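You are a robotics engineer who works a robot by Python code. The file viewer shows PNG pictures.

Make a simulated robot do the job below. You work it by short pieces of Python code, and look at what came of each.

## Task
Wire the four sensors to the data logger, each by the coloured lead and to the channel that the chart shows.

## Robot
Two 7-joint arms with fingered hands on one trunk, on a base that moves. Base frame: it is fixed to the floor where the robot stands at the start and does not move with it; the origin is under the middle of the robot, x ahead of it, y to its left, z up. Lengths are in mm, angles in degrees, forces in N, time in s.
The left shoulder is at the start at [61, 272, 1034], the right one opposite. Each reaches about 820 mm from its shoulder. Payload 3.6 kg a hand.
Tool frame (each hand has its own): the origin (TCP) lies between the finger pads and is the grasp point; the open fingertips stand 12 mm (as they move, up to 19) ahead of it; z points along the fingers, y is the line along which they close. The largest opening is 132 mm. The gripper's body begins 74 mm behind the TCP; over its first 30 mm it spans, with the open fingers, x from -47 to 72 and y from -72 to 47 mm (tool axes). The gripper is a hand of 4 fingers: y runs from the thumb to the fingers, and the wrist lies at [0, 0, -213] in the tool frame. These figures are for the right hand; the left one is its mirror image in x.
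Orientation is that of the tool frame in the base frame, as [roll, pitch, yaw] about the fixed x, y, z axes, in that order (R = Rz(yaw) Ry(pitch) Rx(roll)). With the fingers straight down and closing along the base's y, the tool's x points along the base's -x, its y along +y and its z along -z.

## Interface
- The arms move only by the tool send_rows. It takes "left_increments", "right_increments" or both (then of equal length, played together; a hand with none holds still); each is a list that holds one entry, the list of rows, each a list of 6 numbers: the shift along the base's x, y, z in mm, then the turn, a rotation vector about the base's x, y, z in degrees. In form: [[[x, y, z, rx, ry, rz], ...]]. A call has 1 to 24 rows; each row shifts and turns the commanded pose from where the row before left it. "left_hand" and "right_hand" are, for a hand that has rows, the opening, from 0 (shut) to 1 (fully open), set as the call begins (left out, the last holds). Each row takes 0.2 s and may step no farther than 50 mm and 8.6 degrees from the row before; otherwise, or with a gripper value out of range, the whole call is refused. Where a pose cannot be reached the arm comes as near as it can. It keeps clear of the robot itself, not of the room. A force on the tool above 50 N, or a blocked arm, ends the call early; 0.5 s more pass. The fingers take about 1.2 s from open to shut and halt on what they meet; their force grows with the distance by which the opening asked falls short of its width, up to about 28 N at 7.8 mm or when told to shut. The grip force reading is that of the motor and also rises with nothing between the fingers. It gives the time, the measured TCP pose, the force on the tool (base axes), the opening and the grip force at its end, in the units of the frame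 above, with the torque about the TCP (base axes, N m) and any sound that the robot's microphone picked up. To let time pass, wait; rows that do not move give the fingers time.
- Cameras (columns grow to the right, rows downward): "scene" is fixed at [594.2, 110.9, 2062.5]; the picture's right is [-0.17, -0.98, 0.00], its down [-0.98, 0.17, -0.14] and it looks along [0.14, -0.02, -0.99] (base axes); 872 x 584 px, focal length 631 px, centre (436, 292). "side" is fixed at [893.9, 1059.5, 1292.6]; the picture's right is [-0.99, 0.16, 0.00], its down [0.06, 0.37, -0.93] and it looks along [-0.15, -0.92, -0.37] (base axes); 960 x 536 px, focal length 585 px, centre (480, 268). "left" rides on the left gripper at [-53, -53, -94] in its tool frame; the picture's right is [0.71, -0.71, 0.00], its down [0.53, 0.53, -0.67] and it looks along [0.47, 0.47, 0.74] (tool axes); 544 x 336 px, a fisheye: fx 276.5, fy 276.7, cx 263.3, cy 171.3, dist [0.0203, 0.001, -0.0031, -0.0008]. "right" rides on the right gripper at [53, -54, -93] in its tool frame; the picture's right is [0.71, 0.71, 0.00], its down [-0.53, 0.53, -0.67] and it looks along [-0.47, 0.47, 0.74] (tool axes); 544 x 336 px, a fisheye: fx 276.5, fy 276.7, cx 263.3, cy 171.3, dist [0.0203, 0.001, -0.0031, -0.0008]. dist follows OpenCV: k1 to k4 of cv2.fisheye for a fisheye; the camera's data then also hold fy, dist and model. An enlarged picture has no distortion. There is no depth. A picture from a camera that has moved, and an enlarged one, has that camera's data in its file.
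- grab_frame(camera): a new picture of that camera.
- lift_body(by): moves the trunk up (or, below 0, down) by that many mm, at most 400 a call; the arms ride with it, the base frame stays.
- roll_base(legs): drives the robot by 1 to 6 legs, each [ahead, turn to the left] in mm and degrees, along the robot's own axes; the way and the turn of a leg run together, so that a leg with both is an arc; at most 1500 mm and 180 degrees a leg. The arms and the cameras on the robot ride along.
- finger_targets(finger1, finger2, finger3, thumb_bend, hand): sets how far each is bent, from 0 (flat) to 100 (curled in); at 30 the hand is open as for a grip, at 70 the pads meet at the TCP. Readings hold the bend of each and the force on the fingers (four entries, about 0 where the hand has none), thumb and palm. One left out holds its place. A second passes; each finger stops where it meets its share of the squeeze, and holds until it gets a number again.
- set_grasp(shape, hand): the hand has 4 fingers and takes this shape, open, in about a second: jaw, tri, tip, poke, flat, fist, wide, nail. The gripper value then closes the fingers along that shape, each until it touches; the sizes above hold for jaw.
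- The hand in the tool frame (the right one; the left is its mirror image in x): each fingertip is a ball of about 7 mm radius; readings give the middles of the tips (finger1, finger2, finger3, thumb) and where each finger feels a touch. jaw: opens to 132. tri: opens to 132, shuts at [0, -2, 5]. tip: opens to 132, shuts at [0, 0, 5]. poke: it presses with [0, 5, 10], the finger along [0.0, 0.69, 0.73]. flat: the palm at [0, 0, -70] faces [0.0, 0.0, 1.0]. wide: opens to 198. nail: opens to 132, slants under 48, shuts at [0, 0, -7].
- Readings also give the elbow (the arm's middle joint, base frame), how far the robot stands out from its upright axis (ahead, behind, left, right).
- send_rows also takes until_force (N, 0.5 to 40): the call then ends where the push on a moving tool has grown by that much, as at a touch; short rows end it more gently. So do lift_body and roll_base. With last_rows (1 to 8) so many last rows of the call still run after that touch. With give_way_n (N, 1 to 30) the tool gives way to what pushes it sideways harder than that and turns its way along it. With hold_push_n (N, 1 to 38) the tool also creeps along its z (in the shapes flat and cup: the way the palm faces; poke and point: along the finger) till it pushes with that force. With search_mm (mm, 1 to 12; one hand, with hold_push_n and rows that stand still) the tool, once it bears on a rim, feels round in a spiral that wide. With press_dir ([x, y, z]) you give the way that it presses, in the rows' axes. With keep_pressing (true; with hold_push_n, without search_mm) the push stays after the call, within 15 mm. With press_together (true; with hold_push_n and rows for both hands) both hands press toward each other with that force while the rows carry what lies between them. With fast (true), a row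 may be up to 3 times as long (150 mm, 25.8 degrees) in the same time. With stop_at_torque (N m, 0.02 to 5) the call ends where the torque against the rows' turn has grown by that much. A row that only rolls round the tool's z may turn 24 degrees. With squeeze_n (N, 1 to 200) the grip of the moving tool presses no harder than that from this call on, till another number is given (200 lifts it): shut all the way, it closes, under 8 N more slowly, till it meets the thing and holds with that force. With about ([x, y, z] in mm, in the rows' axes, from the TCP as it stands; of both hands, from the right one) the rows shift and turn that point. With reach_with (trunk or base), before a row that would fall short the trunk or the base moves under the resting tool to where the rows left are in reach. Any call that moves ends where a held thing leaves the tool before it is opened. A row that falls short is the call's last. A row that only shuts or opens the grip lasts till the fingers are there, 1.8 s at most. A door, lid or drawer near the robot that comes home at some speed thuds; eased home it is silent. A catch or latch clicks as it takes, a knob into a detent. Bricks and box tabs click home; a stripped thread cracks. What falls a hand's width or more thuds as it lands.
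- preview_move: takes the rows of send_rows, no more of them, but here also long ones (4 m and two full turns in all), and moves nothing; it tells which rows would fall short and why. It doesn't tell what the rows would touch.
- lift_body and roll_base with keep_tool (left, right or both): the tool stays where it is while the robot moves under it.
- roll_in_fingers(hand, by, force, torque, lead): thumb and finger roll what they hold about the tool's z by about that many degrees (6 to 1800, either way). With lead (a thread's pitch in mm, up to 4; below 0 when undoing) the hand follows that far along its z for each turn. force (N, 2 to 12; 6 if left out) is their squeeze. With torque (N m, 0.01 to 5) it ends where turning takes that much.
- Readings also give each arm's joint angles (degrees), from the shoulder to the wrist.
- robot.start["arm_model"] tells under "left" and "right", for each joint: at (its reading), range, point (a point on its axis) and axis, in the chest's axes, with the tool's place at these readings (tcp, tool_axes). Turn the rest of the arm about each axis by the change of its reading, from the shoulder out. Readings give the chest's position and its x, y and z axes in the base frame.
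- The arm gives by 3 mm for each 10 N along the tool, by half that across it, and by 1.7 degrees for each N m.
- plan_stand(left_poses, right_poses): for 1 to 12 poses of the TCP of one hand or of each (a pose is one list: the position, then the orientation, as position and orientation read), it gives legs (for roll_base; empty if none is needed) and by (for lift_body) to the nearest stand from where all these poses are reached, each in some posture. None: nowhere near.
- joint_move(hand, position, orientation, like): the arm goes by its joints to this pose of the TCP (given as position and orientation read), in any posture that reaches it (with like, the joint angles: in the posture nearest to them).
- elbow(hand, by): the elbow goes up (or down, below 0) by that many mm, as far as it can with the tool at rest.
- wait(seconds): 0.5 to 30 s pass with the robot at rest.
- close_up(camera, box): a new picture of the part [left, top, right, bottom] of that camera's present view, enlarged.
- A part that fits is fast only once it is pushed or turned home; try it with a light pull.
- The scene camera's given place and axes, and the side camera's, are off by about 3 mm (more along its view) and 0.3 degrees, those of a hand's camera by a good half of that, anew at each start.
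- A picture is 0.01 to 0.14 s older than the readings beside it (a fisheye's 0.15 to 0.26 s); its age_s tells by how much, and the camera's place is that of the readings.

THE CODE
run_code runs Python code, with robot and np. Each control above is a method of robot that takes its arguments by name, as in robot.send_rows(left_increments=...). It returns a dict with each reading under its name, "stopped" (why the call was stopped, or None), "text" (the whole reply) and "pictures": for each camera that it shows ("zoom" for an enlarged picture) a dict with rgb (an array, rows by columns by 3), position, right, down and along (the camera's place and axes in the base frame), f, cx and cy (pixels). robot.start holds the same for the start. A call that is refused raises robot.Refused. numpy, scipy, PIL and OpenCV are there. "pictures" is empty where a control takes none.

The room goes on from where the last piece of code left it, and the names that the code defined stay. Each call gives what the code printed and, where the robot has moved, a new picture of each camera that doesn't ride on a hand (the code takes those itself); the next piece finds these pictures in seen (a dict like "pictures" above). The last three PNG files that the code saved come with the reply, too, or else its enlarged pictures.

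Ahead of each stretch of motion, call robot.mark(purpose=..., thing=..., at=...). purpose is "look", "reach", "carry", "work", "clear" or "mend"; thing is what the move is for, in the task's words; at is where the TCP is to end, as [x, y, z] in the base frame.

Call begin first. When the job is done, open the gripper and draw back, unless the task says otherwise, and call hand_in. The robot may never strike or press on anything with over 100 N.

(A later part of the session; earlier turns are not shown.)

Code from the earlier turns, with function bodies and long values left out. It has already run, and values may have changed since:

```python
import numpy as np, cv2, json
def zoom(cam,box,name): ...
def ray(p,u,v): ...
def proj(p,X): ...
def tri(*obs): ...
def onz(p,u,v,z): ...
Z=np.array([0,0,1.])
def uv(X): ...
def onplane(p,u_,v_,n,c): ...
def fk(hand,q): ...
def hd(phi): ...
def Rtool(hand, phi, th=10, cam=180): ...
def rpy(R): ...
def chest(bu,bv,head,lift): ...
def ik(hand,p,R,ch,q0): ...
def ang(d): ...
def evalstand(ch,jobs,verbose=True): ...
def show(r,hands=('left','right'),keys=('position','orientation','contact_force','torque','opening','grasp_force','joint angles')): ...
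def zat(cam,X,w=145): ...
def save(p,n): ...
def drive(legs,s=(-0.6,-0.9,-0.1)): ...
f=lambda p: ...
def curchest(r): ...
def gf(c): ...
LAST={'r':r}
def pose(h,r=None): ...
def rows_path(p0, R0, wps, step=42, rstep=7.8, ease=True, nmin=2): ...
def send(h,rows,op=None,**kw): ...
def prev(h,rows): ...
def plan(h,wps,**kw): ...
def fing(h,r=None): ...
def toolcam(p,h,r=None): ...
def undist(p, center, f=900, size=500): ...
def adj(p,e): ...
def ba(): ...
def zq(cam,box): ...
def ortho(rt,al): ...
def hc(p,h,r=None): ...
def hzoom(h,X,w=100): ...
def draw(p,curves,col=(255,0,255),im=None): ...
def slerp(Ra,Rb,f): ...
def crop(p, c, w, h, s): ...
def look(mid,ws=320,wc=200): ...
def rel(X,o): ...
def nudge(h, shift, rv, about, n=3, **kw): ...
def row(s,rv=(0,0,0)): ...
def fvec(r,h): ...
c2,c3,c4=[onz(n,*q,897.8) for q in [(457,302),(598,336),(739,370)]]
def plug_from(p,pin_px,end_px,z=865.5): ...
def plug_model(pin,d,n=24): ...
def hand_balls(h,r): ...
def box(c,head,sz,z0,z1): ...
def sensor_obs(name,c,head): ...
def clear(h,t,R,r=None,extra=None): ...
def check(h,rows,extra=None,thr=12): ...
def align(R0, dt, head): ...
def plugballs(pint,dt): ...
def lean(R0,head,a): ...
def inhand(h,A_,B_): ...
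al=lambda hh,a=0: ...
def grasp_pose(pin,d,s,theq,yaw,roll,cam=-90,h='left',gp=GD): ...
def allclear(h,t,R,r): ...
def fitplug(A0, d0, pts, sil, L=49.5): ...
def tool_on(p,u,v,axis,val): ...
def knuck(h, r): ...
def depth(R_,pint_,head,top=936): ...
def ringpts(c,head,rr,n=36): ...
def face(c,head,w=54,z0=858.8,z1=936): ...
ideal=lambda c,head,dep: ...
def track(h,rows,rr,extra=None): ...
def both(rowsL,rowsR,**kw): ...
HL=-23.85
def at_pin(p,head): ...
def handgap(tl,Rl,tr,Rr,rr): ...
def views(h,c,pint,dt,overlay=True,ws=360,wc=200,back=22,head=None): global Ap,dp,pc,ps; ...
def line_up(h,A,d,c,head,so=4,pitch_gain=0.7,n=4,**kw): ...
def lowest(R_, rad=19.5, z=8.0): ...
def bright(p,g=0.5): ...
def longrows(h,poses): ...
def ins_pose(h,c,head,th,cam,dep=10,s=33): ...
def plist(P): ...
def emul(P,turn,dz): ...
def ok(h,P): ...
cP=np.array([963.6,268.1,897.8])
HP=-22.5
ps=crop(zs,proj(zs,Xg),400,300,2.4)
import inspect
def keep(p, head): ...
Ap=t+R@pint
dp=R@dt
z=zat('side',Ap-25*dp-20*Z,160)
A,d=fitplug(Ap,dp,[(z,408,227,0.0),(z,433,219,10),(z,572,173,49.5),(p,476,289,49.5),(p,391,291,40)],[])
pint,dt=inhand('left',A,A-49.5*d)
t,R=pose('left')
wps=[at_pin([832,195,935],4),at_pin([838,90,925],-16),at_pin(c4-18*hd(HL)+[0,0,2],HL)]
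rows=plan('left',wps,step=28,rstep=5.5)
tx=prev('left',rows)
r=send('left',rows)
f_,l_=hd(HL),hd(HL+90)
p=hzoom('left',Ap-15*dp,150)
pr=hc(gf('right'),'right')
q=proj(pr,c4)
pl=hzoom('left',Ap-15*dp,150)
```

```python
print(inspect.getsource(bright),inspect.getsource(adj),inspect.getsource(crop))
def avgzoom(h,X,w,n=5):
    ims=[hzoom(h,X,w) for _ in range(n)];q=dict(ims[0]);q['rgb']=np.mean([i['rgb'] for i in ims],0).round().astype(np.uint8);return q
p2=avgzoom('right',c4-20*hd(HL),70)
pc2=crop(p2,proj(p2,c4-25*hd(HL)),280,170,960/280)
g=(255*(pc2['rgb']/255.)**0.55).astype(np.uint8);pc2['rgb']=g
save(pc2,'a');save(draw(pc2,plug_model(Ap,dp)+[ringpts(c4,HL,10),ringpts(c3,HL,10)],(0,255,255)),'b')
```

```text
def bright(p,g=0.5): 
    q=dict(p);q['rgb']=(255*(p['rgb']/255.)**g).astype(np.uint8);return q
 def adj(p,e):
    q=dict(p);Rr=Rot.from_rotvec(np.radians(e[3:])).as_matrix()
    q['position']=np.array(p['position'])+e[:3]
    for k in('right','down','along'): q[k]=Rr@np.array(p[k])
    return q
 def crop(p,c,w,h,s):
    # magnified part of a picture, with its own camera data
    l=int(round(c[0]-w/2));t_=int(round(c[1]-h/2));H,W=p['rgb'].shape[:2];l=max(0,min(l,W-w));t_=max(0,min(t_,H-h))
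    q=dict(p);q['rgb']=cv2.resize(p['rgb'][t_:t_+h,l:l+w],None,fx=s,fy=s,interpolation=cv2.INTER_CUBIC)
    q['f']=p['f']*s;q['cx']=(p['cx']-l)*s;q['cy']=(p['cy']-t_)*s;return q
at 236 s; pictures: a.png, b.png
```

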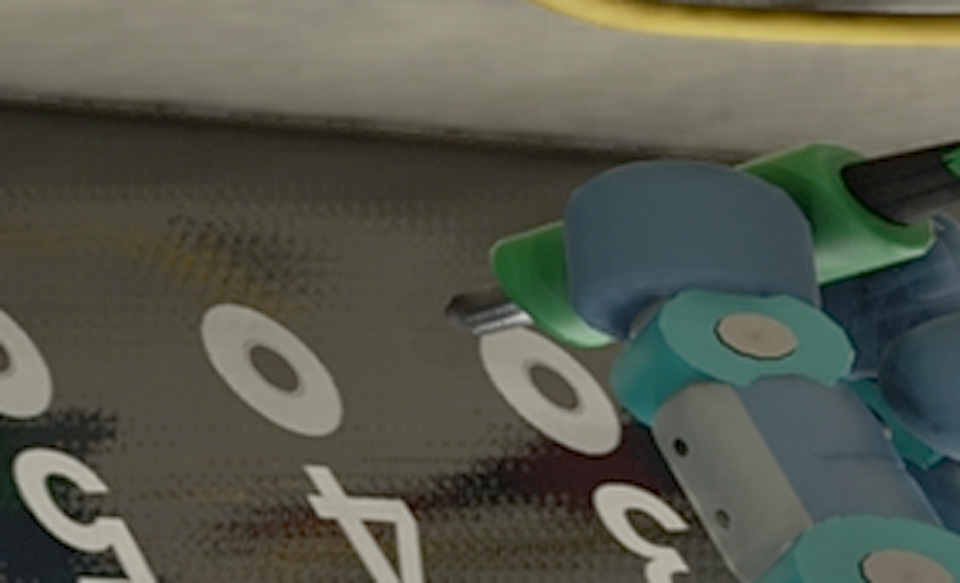

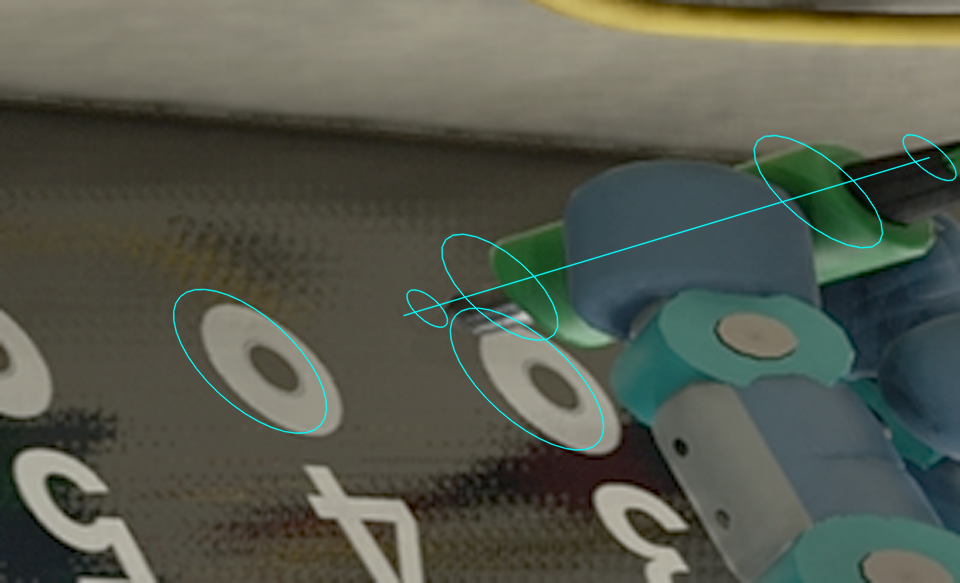

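```python
def shiftpic(p,X,uv):
    q=dict(p);e=np.array(uv)-proj(p,X);q['cx']=p['cx']+e[0];q['cy']=p['cy']+e[1];return q
def movepic(p,X,uv):
    o,w=ray(p,*uv);v=X-o;q=dict(p);q['position']=np.array(p['position'])+(v-w*(v@w));return q
pr2=shiftpic(pc2,c4,(273.5,369.5));pl2=movepic(pl,c4,(98,281));print(pl2['position']-pl['position'])
A,d=fitplug(Ap,dp,[(pr2,449,317,0),(pr2,553,294,10),(pr2,868,200,40),(ps,716,285,49.5),(ps,631,277,40),(pl2,521,286,49.5)],[])
print(rel(A,c4).round(1),rel(A-49.5*d,c4).round(1))
save(draw(pr2,plug_model(A,d)+[ringpts(c4,HL,10)],(0,255,255)),'a');save(draw(ps,plug_model(A,d),(0,255,255)),'b');save(draw(pl2,plug_model(A,d)+[ringpts(c4,HL,9)],(0,255,255)),'c')
```

```text
[-0.88  1.99 -0.56]
pin [857.1  18.5 898. ] heading -22.4 pitch -1.2 res [-0.   0.2  0.3  0.1 -0.2 -0.4 -0.1  0.1 -0.   0.2 -0.1  0.1 -0.6  0.1 -0.2  0.4 -0.1  0.2]
[-19.    0.9   0.2] [-68.5  -0.4   1.3]
at 236 s; pictures: a.png, b.png, c.png
```

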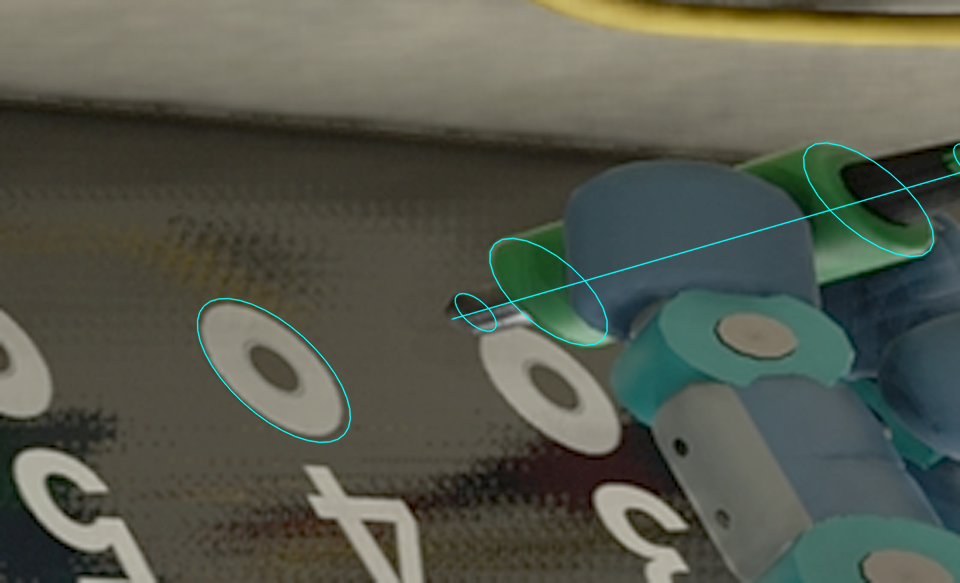

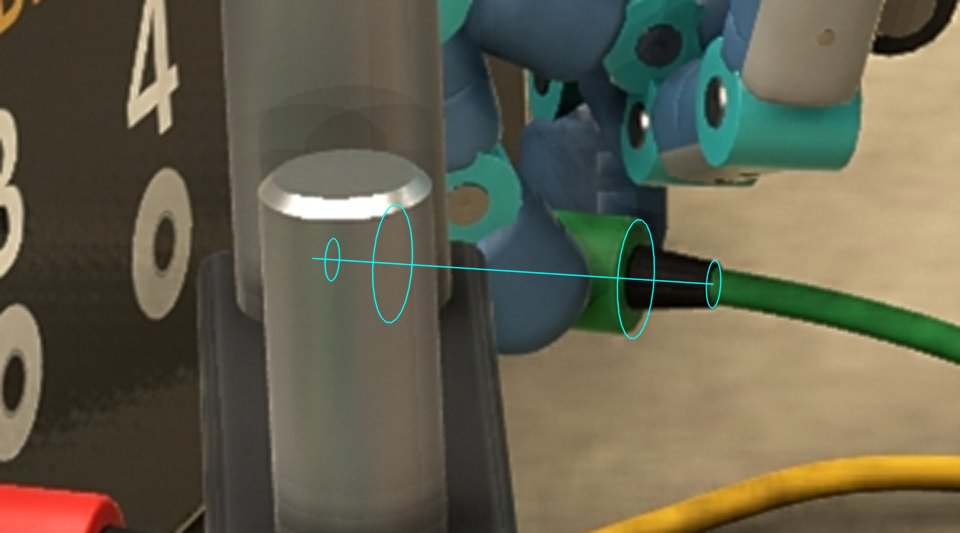

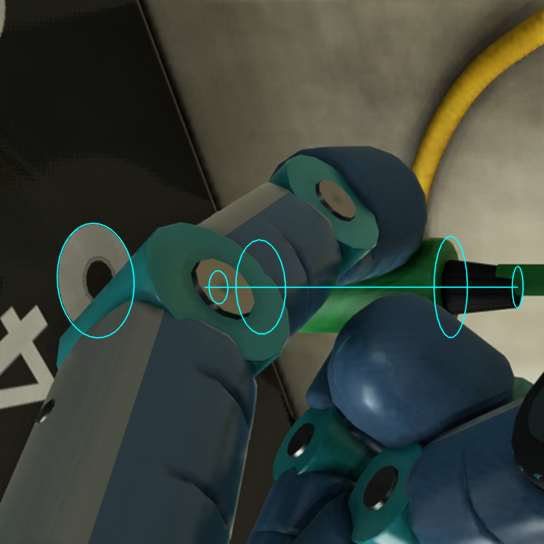

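```python
pint,dt=inhand('left',A,A-49.5*d)
robot.mark(purpose='work',thing='green lead plug into CANAL 4',at=at_pin(c4+10*hd(HL),HL)[0].round(0).tolist())
r=line_up('left',A,d,c4,HL,so=4)
r=send('left',[row(1.5*f_)]*12,until_force=7)
show(r,('left',));fing('left');print(fvec(r,'left').round(1))
def both4(c,head,back=22):
    global pr2,pl2
    views('left',c,pint,dt,head=head)
    p2=avgzoom('right',c4-20*hd(HL),70,3)
    pr2=shiftpic(bright(crop(p2,proj(p2,c4-25*hd(HL)),280,170,960/280),0.55),c4,(273.5,369.5))
    save(draw(pr2,ideal(c,head,10),(0,255,255)),'b');save(draw(ps,ideal(c,head,10),(0,255,255)),'a')
both4(c4,HL)
```

```text
plug len 49.5 heading -22.4 pitch -1.2
t 240.2 stopped stopped in row 11 (left hand): the force on the tool changed by as much as was asked; the commanded pose now lies on the row's line, as far along as the tool got
  left position [840.6, 25.6, 908.1]; orientation [169.3, 10.3, 99.3]; contact_force [-3.1, 1.1, -0.9]; torque [0.05, 0.02, -0.02]; opening 38.4; grasp_force 7.5; joint angles [92.9, 6.5, -111.0, 64.5, -89.5, 50.9, -58.0]
  tips [[-18.6, 0.2, 9.5], [-0.1, 12.2, 7.3], [-11.8, 0.0, -16.9], [-0.1, 24.2, -33.9]] bend [61.0, 66.0, 86.0, 100.0] ff [8.4, 8.0, 0.2, 0.0, 0.0, 0.0] [('left_touch', [[-14.3, 2.0, 10.7], [-3.3, 10.0, 7.6], None, None])]
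[-3.3 -0.2 -0.9]
pred rel [ 4.6 -0.3  0.4]
at 240 s; pictures: scene, side, b.png, a.png
```

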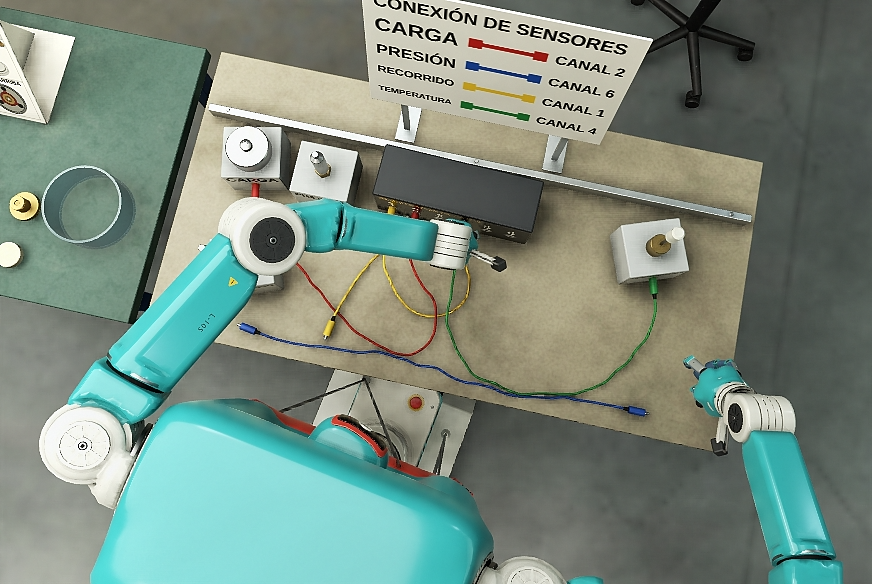

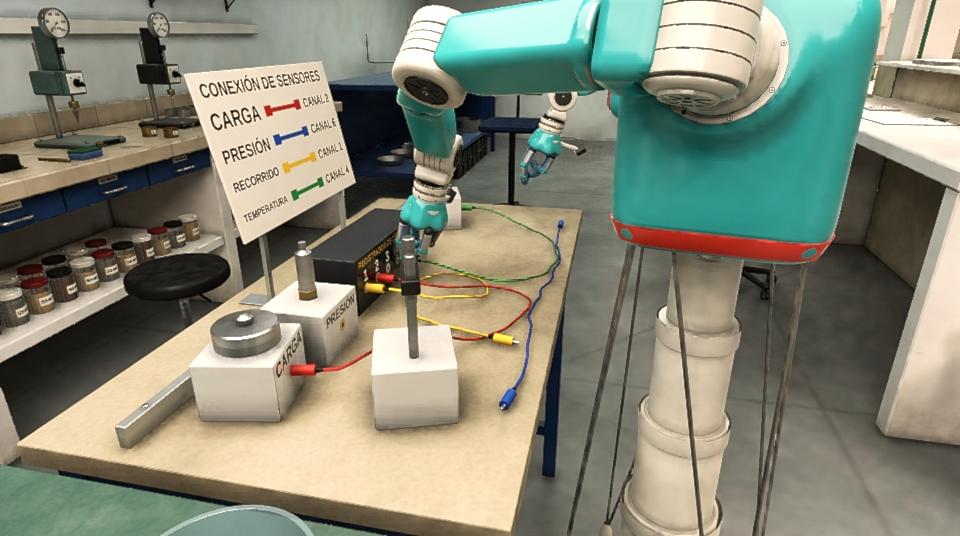

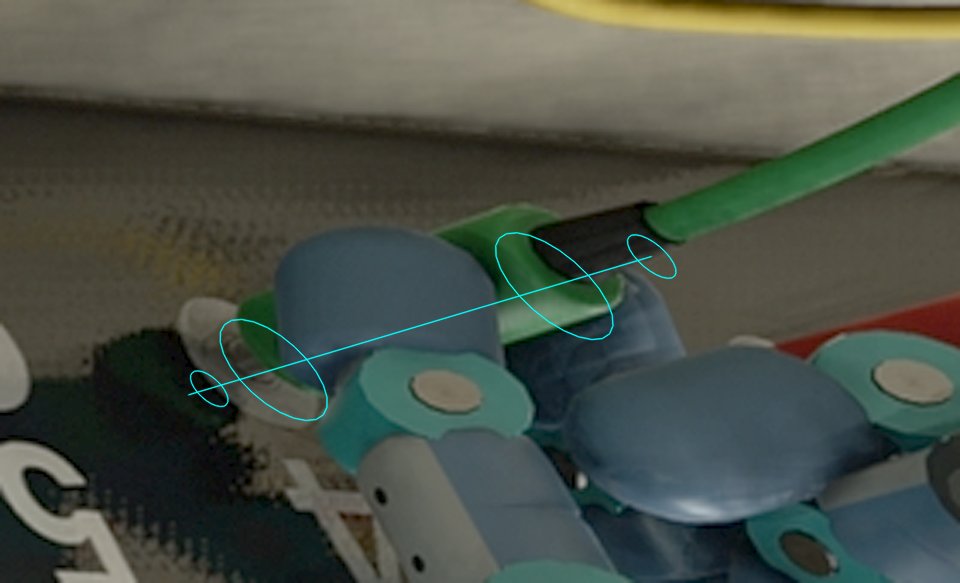

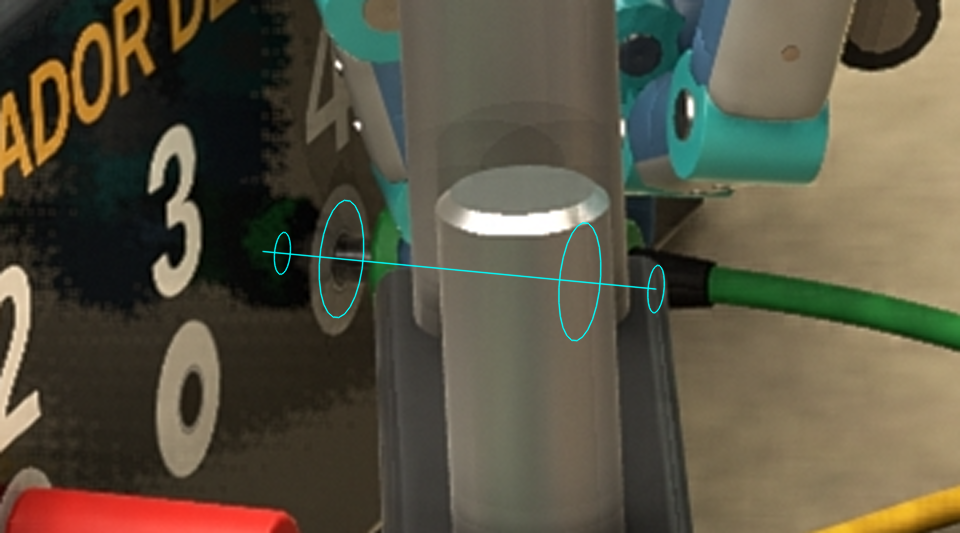

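```python
pr2=shiftpic(pr2,c4,(250,363))
pl=hzoom('left',Ap-15*dp,150)
A,d=fitplug(Ap,dp,[(pr2,561,257,40),(pr2,668,220,49.5),(ps,712,283,49.5),(ps,392,262,10)],[])
print(rel(A,c4).round(1),rel(A-49.5*d,c4).round(1))
save(draw(pr2,plug_model(A,d)+[ringpts(c4,HL,9)],(0,255,255)),'a');save(draw(ps,plug_model(A,d),(0,255,255)),'b');save(draw(pl,plug_model(A,d)+[ringpts(c4,HL,9)],(0,255,255)),'c')
```

```text
pin [877.6   7.3 897.4] heading -20.9 pitch 0.1 res [-0.2  0.3 -0.   0.5 -0.5  0.4 -0.1  0.2 -0.4 -0.1  0.   0. ]
[ 4.2 -1.1 -0.4] [-45.2  -3.7  -0.6]
at 240 s; pictures: a.png, b.png, c.png
```

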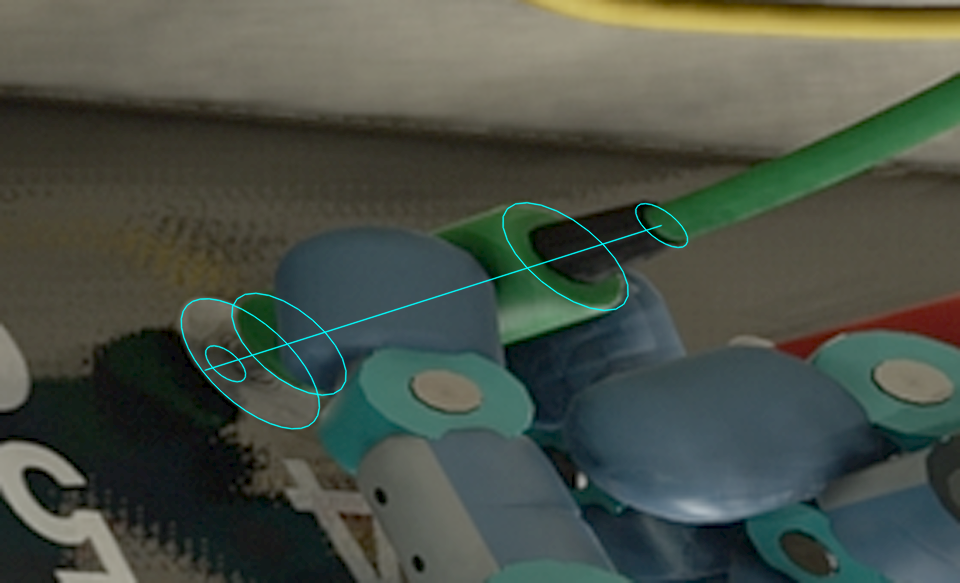

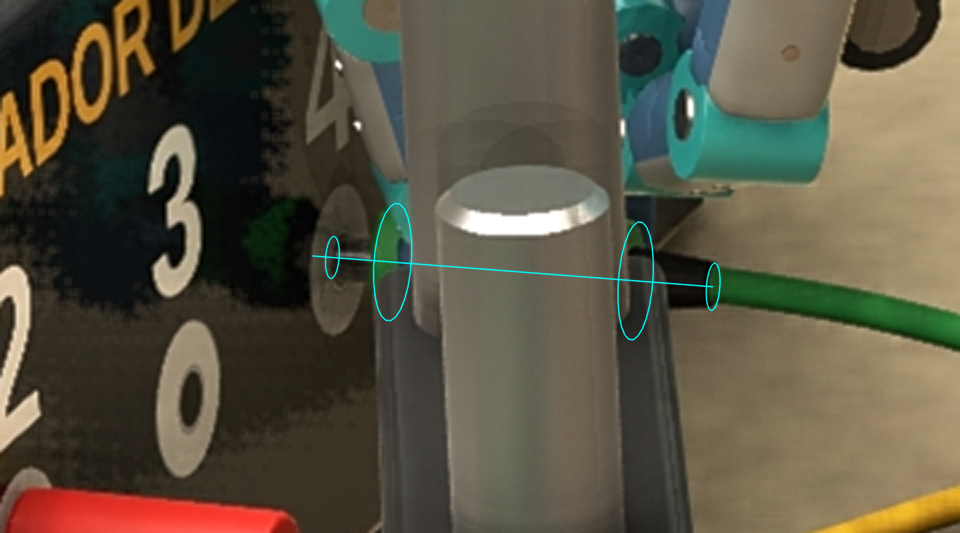

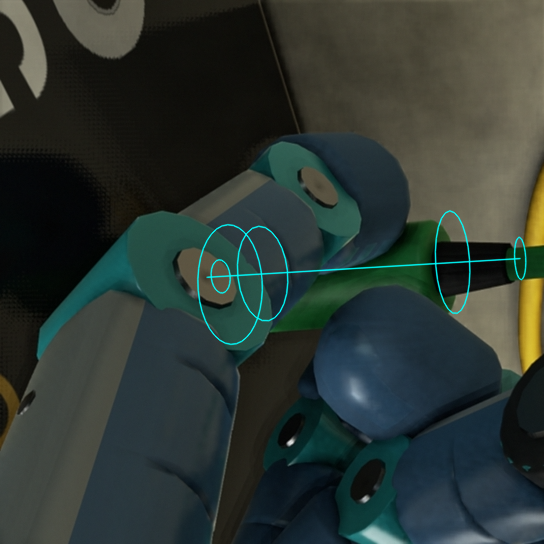

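```python
rows=[row(1.0*f_+0.7*l_+0.1*Z)]*3+[row(1.4*f_)]*9
r=send('left',rows,until_force=9.5)
show(r,('left',));fing('left');print(fvec(r,'left').round(1))
both4(c4,HL)
```

```text
t 242.6 stopped stopped in row 9 (left hand): the force on the tool changed by as much as was asked; the commanded pose now lies on the row's line, as far along as the tool got
  left position [843.9, 26.1, 908.4]; orientation [169.4, 10.2, 98.9]; contact_force [-4.1, 1.5, -0.8]; torque [0.03, -0.01, 0.0]; opening 38.4; grasp_force 9.2; joint angles [92.5, 6.6, -110.7, 63.7, -89.0, 51.1, -59.5]
  tips [[-18.6, 0.2, 9.5], [0.8, 10.9, 6.4], [-12.5, 0.1, -16.9], [-0.1, 24.2, -33.9]] bend [61.0, 67.0, 87.0, 100.0] ff [9.2, 8.9, 0.0, 0.1, 0.1, 0.0] [('left_touch', [[-15.6, 1.7, 10.8], [-2.9, 8.7, 8.7], None, None])]
[-4.4 -0.3 -0.8]
pred rel [7.4 1.2 0.6]
at 243 s; pictures: scene, side, b.png, a.png
```

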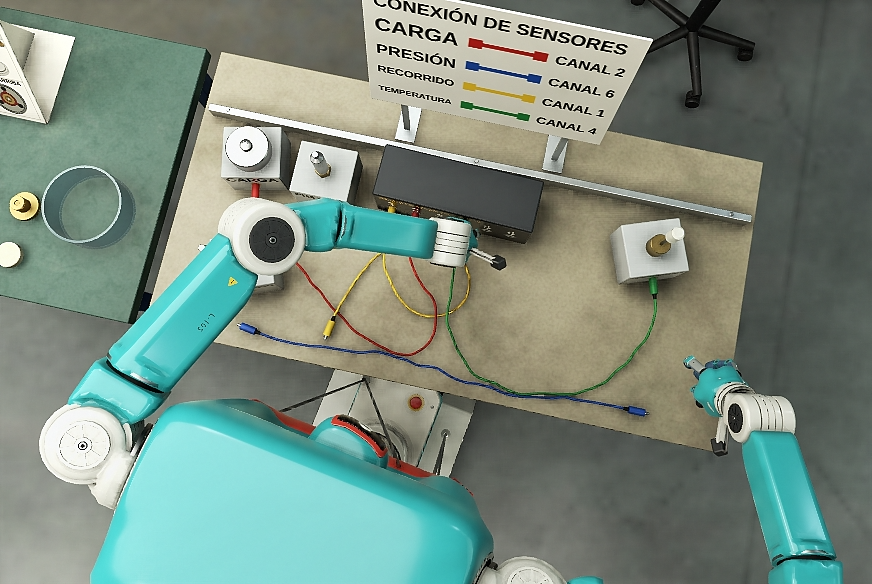

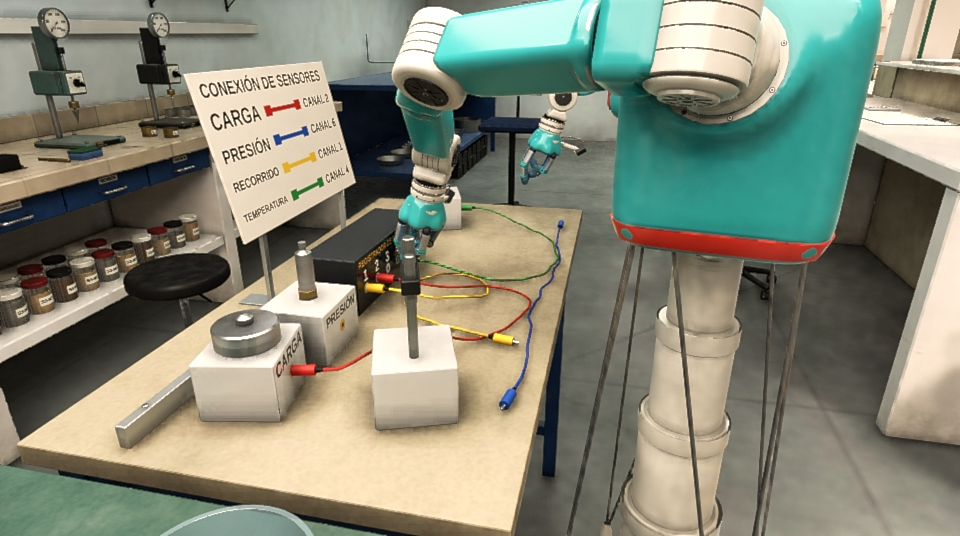

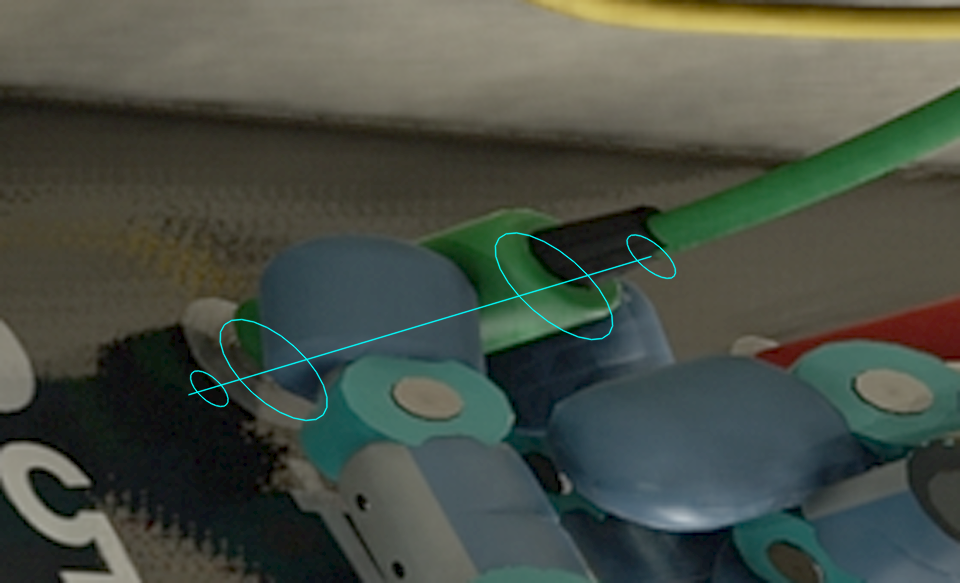

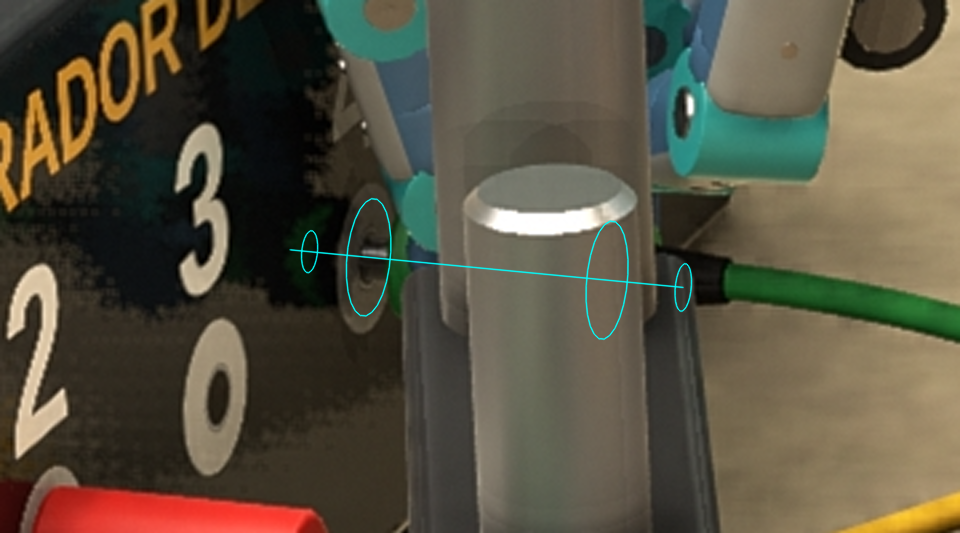

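```python
t,R=pose('left')
r=nudge('left',3.0*l_+0.5*Z-0.5*f_,-2.0*Z-2.0*l_,c4-28*f_,n=3)
print(fvec(r,'left').round(1));fing('left')
both4(c4,HL)
save(draw(shiftpic(pr2,c4,(253,365)),ideal(c4,HL,4.7)+[ringpts(c4,HL,9)],(0,255,255)),'b');save(draw(ps,ideal(c4,HL,4.7),(0,255,255)),'a')
```

```text
[-2.2 -2.9 -0.3]
  tips [[-18.6, 0.2, 9.5], [-0.1, 11.9, 5.7], [-12.5, 0.1, -16.9], [-0.1, 24.2, -33.9]] bend [61.0, 66.0, 87.0, 100.0] ff [9.6, 7.8, 0.1, 0.0, 0.0, 0.0] [('left_touch', [[-15.8, 1.6, 10.3], [-3.1, 8.9, 7.6], None, None])]
pred rel [6.9 3.  1.6]
at 244 s; pictures: scene, side, b.png, a.png
```

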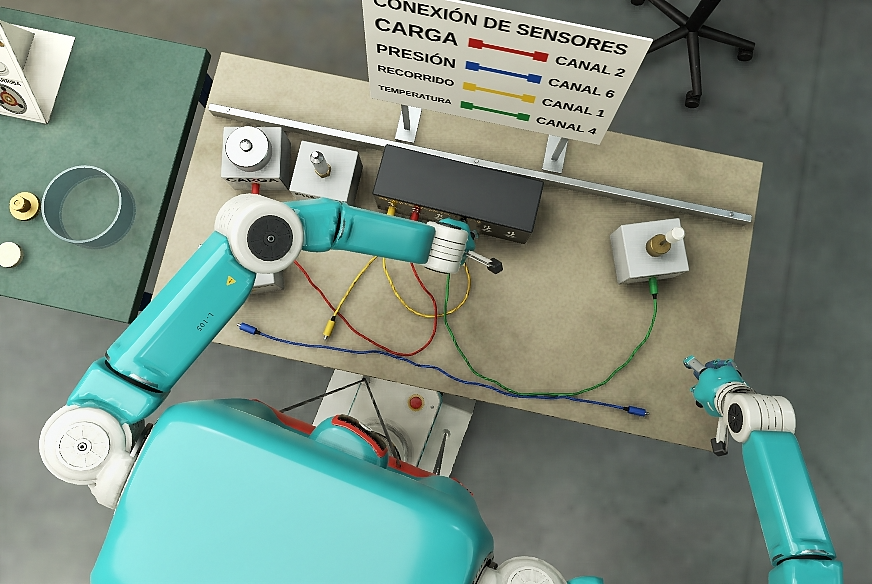

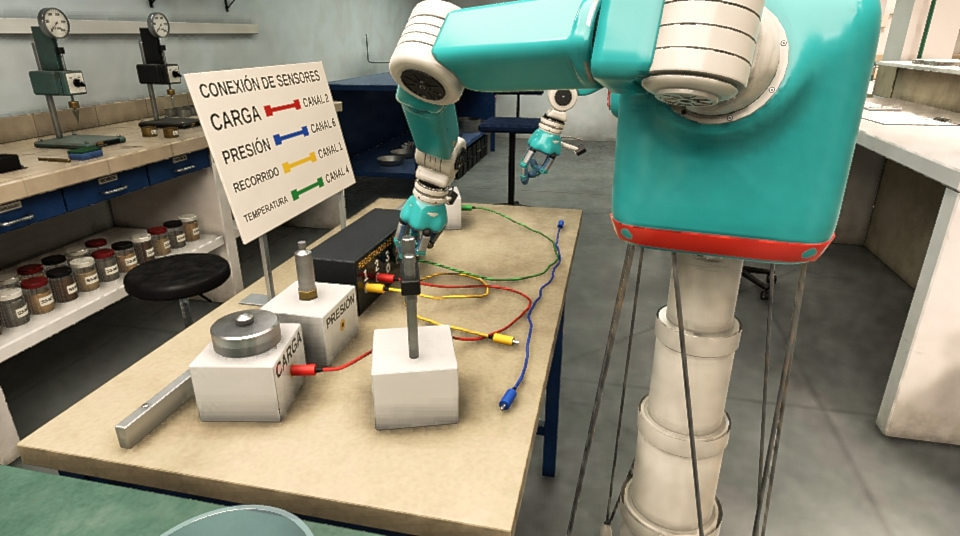

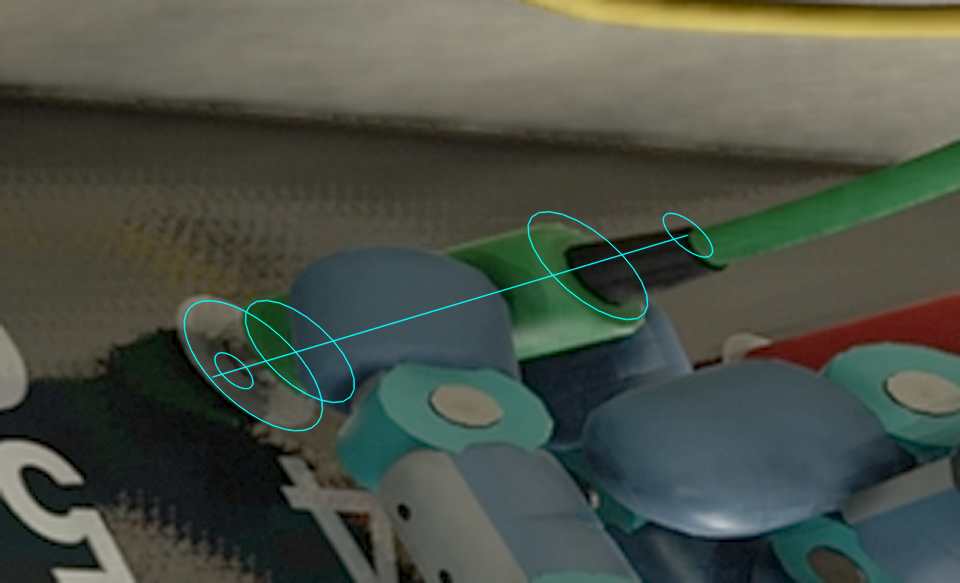

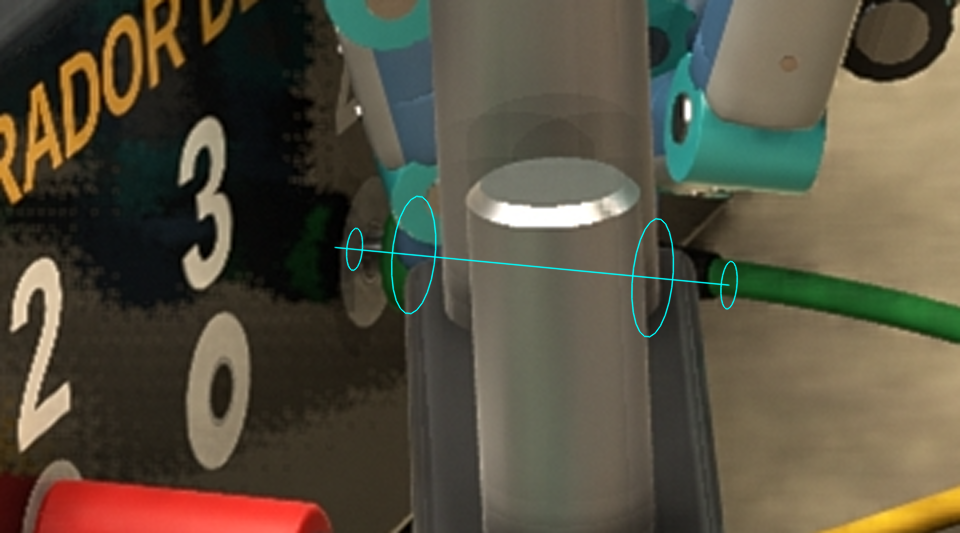

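```python
q=shiftpic(pr2,c4,(247,361))
A,d=fitplug(Ap,dp,[(q,583,279,40),(q,708,248,49.5),(ps,712,276,49.5),(ps,404,256,10)],[])
print(rel(A,c4).round(1),rel(A-33*d,c4).round(1),rel(A-49.5*d,c4).round(1))
pint,dt=inhand('left',A,A-49.5*d);t,R=pose('left');K=knuck('left',LAST['r']);print(pint.round(1),depth(R,pint,HL,957))
```

```text
pin [879.3   7.4 897.2] heading -27.4 pitch -2.9 res [-0.5  0.6 -0.1  0.6 -0.6  0.1  0.1  0.  -0.1 -0.1 -0.   0. ]
[ 5.7 -0.3 -0.6] [-27.2   1.7   1.1] [-43.6   2.7   1.9]
plug len 49.5 heading -27.4 pitch -2.9
[-23.2  27.9  22.1] (np.float64(11.4), array([ -8.,  41., -27.]))
at 244 s; pictures: none, as the robot has not moved
```

```python
rows=[row(0.8*f_-0.7*l_-0.35*Z)]*2+[row(1.4*f_)]*10
r=send('left',rows,until_force=11)
show(r,('left',));fing('left');print(fvec(r,'left').round(1), r.get('sound'))
both4(c4,HL)
save(draw(shiftpic(pr2,c4,(249,362)),ideal(c4,HL,10)+[ringpts(c4,HL,9)],(0,255,255)),'b')
```

```text
t 246.5 stopped stopped in row 12 (left hand): the force on the tool changed by as much as was asked; the commanded pose now lies on the row's line, as far along as the tool got
  left position [849.5, 25.7, 906.2]; orientation [167.8, 11.0, 97.0]; contact_force [-2.9, 0.6, -0.5]; torque [0.03, 0.0, -0.06]; opening 38.0; grasp_force 9.3; joint angles [92.9, 7.0, -111.7, 64.7, -91.3, 49.8, -59.0]
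  tips [[-18.6, 0.2, 9.5], [-0.1, 11.2, 5.4], [-11.9, -0.1, -17.0], [-0.1, 24.2, -33.9]] bend [61.0, 67.0, 87.0, 100.0] ff [9.5, 8.9, 0.1, 0.0, 0.0, 0.1] [('left_touch', [[-15.9, 1.6, 10.3], [-3.5, 8.6, 8.0], None, None])]
[-2.9 -0.6 -0.5] None
pred rel [11.7 -1.4 -2.6]
at 246 s; pictures: scene, side, a.png, b.png
```

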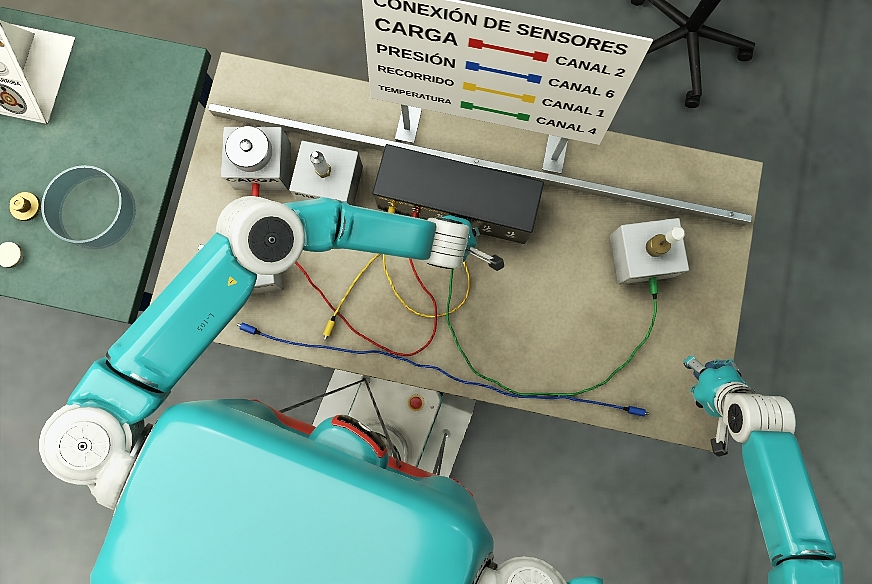

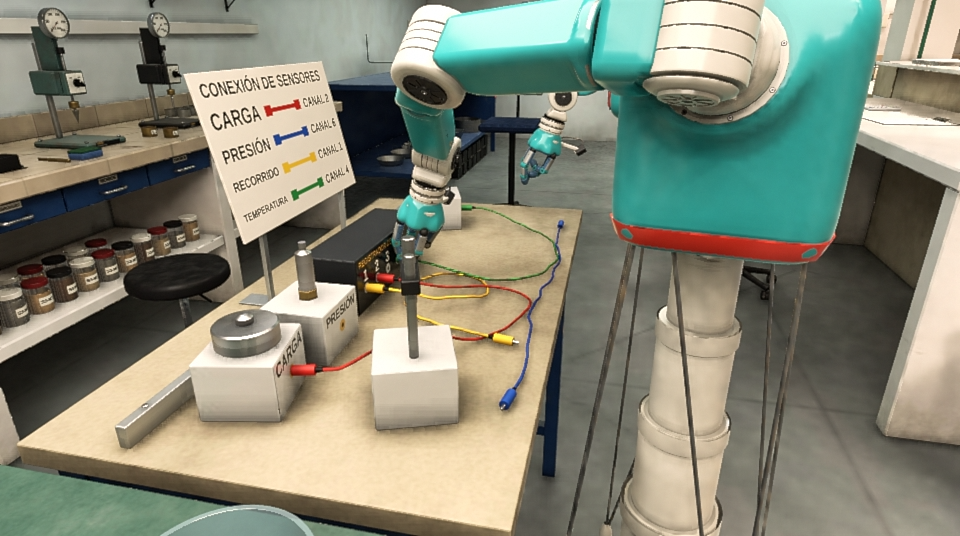

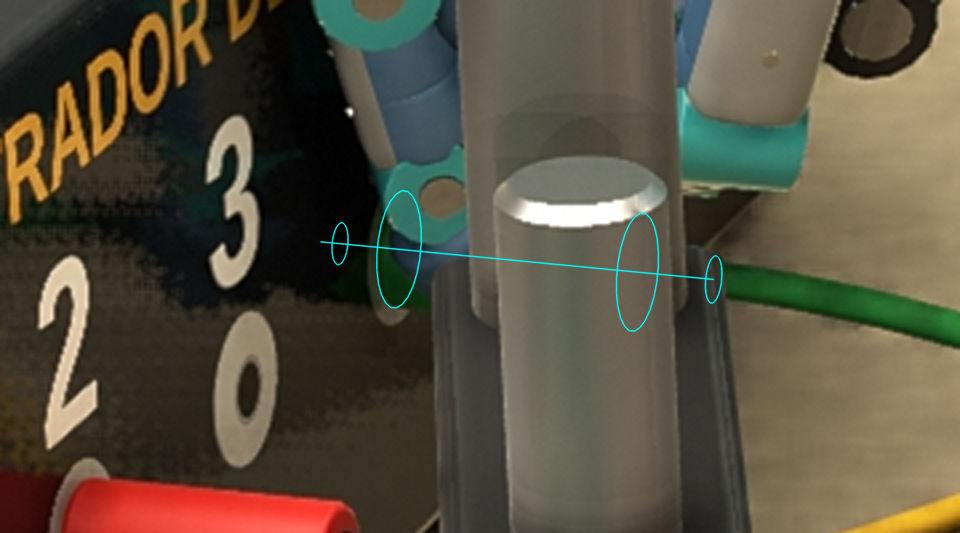

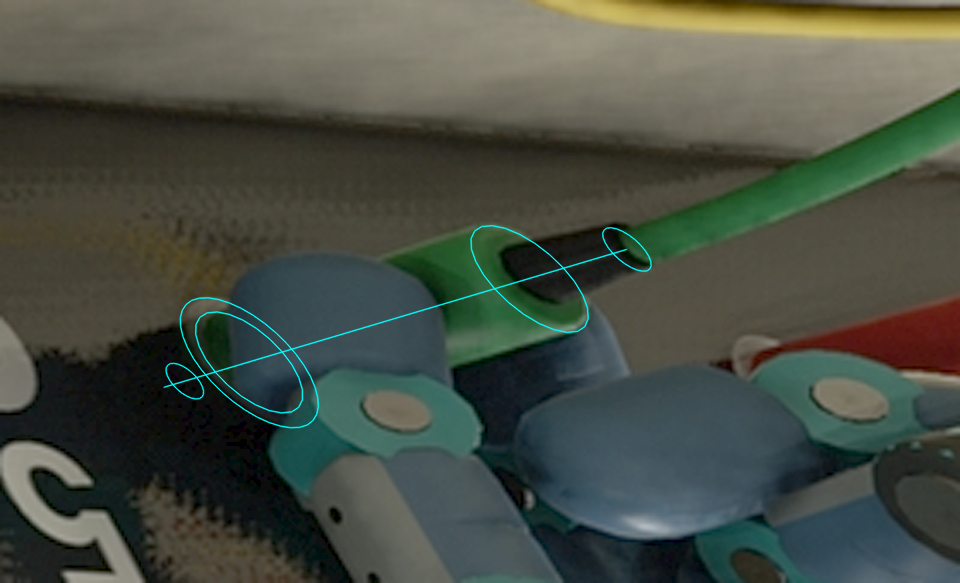

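```python
robot.mark(purpose='work',thing='light pull on green plug in CANAL 4',at=(pose('left')[0]-4*f_).round(0).tolist())
r=send('left',[row(-1.5*f_)]*4+[row([0,0,0])]*2)
show(r,('left',));fing('left');print(fvec(r,'left').round(1), r.get('sound'))
both4(c4,HL)
save(draw(shiftpic(pr2,c4,(249,362)),ideal(c4,HL,10)+[ringpts(c4,HL,9)],(0,255,255)),'b')
```

```text
t 248.2 stopped None
  left position [848.1, 26.7, 907.6]; orientation [167.1, 11.6, 96.9]; contact_force [1.0, -2.4, -1.0]; torque [-0.03, 0.03, -0.03]; opening 38.1; grasp_force 6.0; joint angles [93.5, 7.3, -112.3, 66.6, -92.7, 49.2, -56.5]
  tips [[-18.6, 0.2, 9.5], [0.6, 11.6, 7.2], [-11.9, -0.1, -17.0], [-0.1, 24.2, -33.9]] bend [61.0, 66.0, 86.0, 100.0] ff [7.2, 5.1, 0.0, 0.0, 0.1, 0.1] [('left_touch', [[-15.0, 2.1, 10.6], [-3.1, 9.3, 8.9], None, None])]
[ 2.8 -1.6 -1. ] None
pred rel [10.2 -1.  -0.5]
at 248 s; pictures: scene, side, a.png, b.png
```

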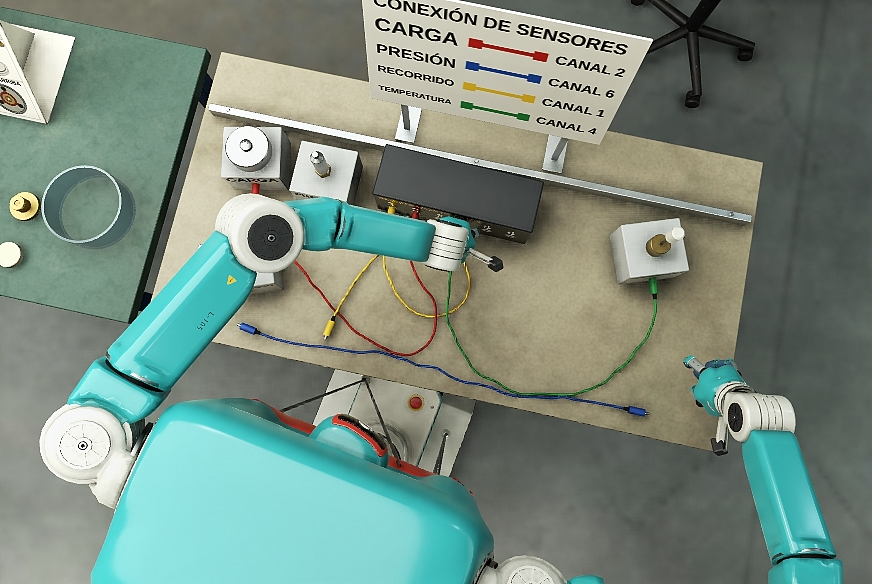

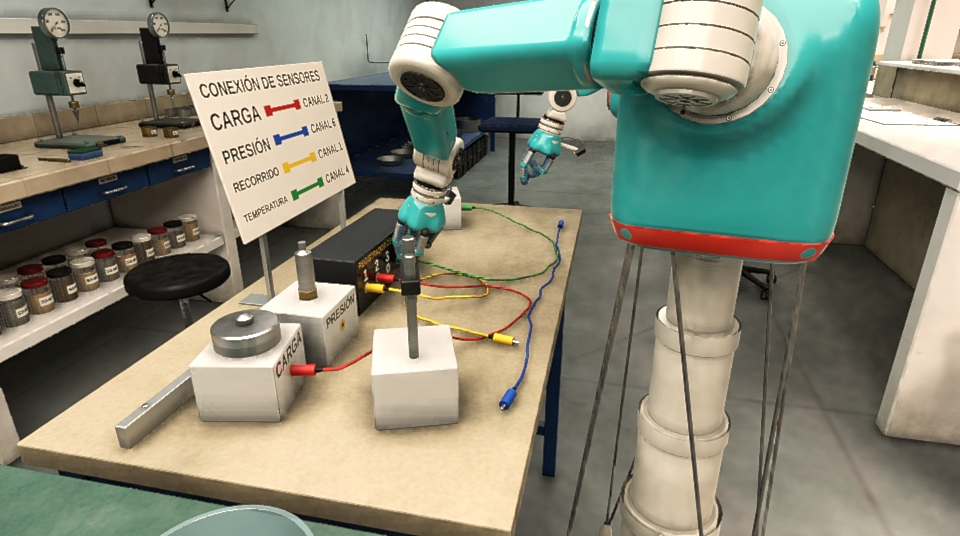

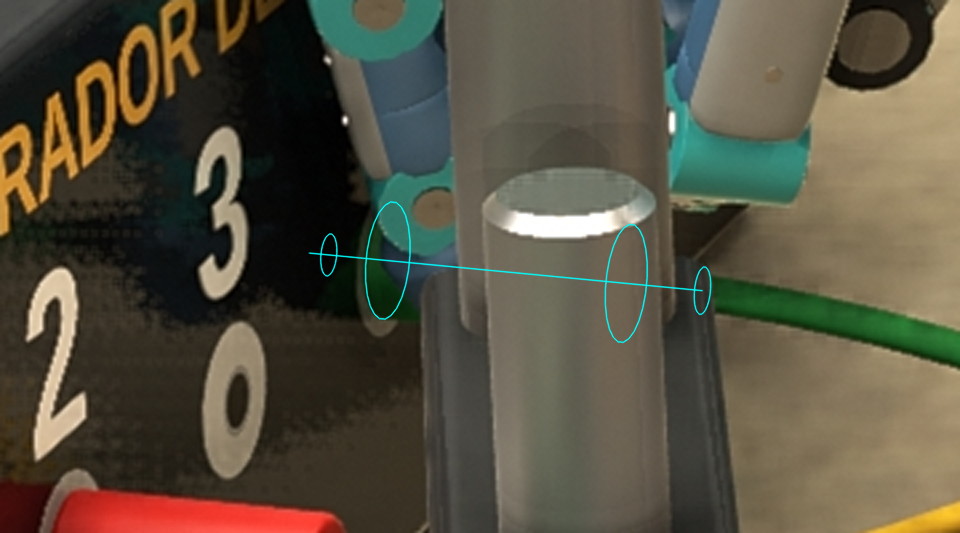

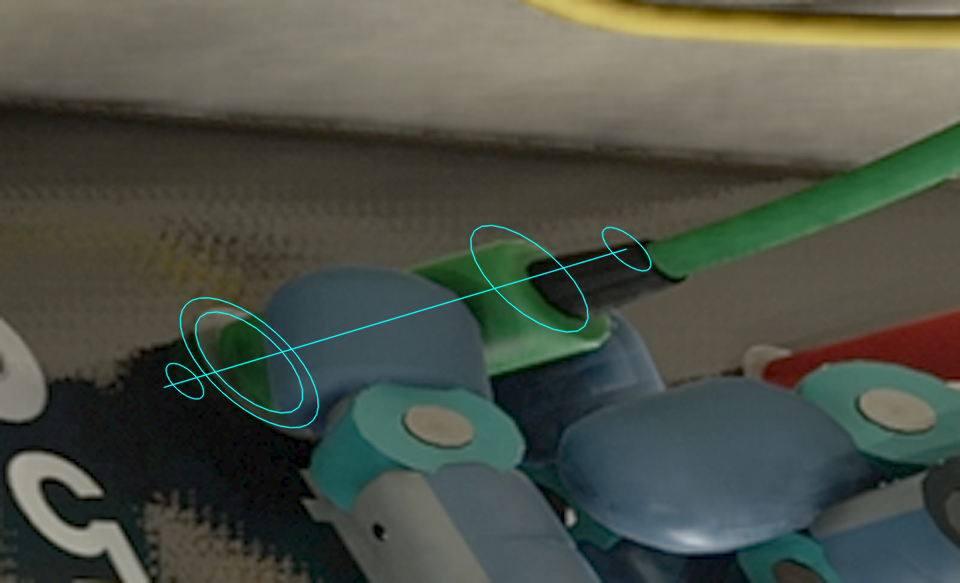

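```python
t,R=pose('left');pint=R.T@(c4+10*f_-t)
for b in ([61,66],[59,64],[59,63],[58,62],[59,59]):
    rr_=dict(LAST['r']);rr_['left_bend']=b+[87,100];K=knuck('left',rr_);print(b,depth(R,pint,HL,957))
X=np.array([757,447,865.5])
zb=zat('scene',X,90);zs=zat('side',X,90)
save(draw(zb,plug_model(np.array([766.5,468.9,865.5]),hd(66.4)),(0,255,255)),'a');save(draw(zs,plug_model(np.array([766.5,468.9,865.5]),hd(66.4)),(0,255,255)),'b')
zp=zat('side',cP,110);save(draw(zp,[ringpts(cP,HP,9)],(0,255,255)),'c')
```

```text
[61, 66] (np.float64(11.4), array([ -8.,  41., -27.]))
[59, 64] (np.float64(9.8), array([ -8.,  43., -27.]))
[59, 63] (np.float64(8.8), array([ -8.,  44., -27.]))
[58, 62] (np.float64(7.8), array([ -8.,  45., -27.]))
[59, 59] (np.float64(4.8), array([ -8.,  49., -27.]))
at 248 s; pictures: a.png, b.png, c.png
```

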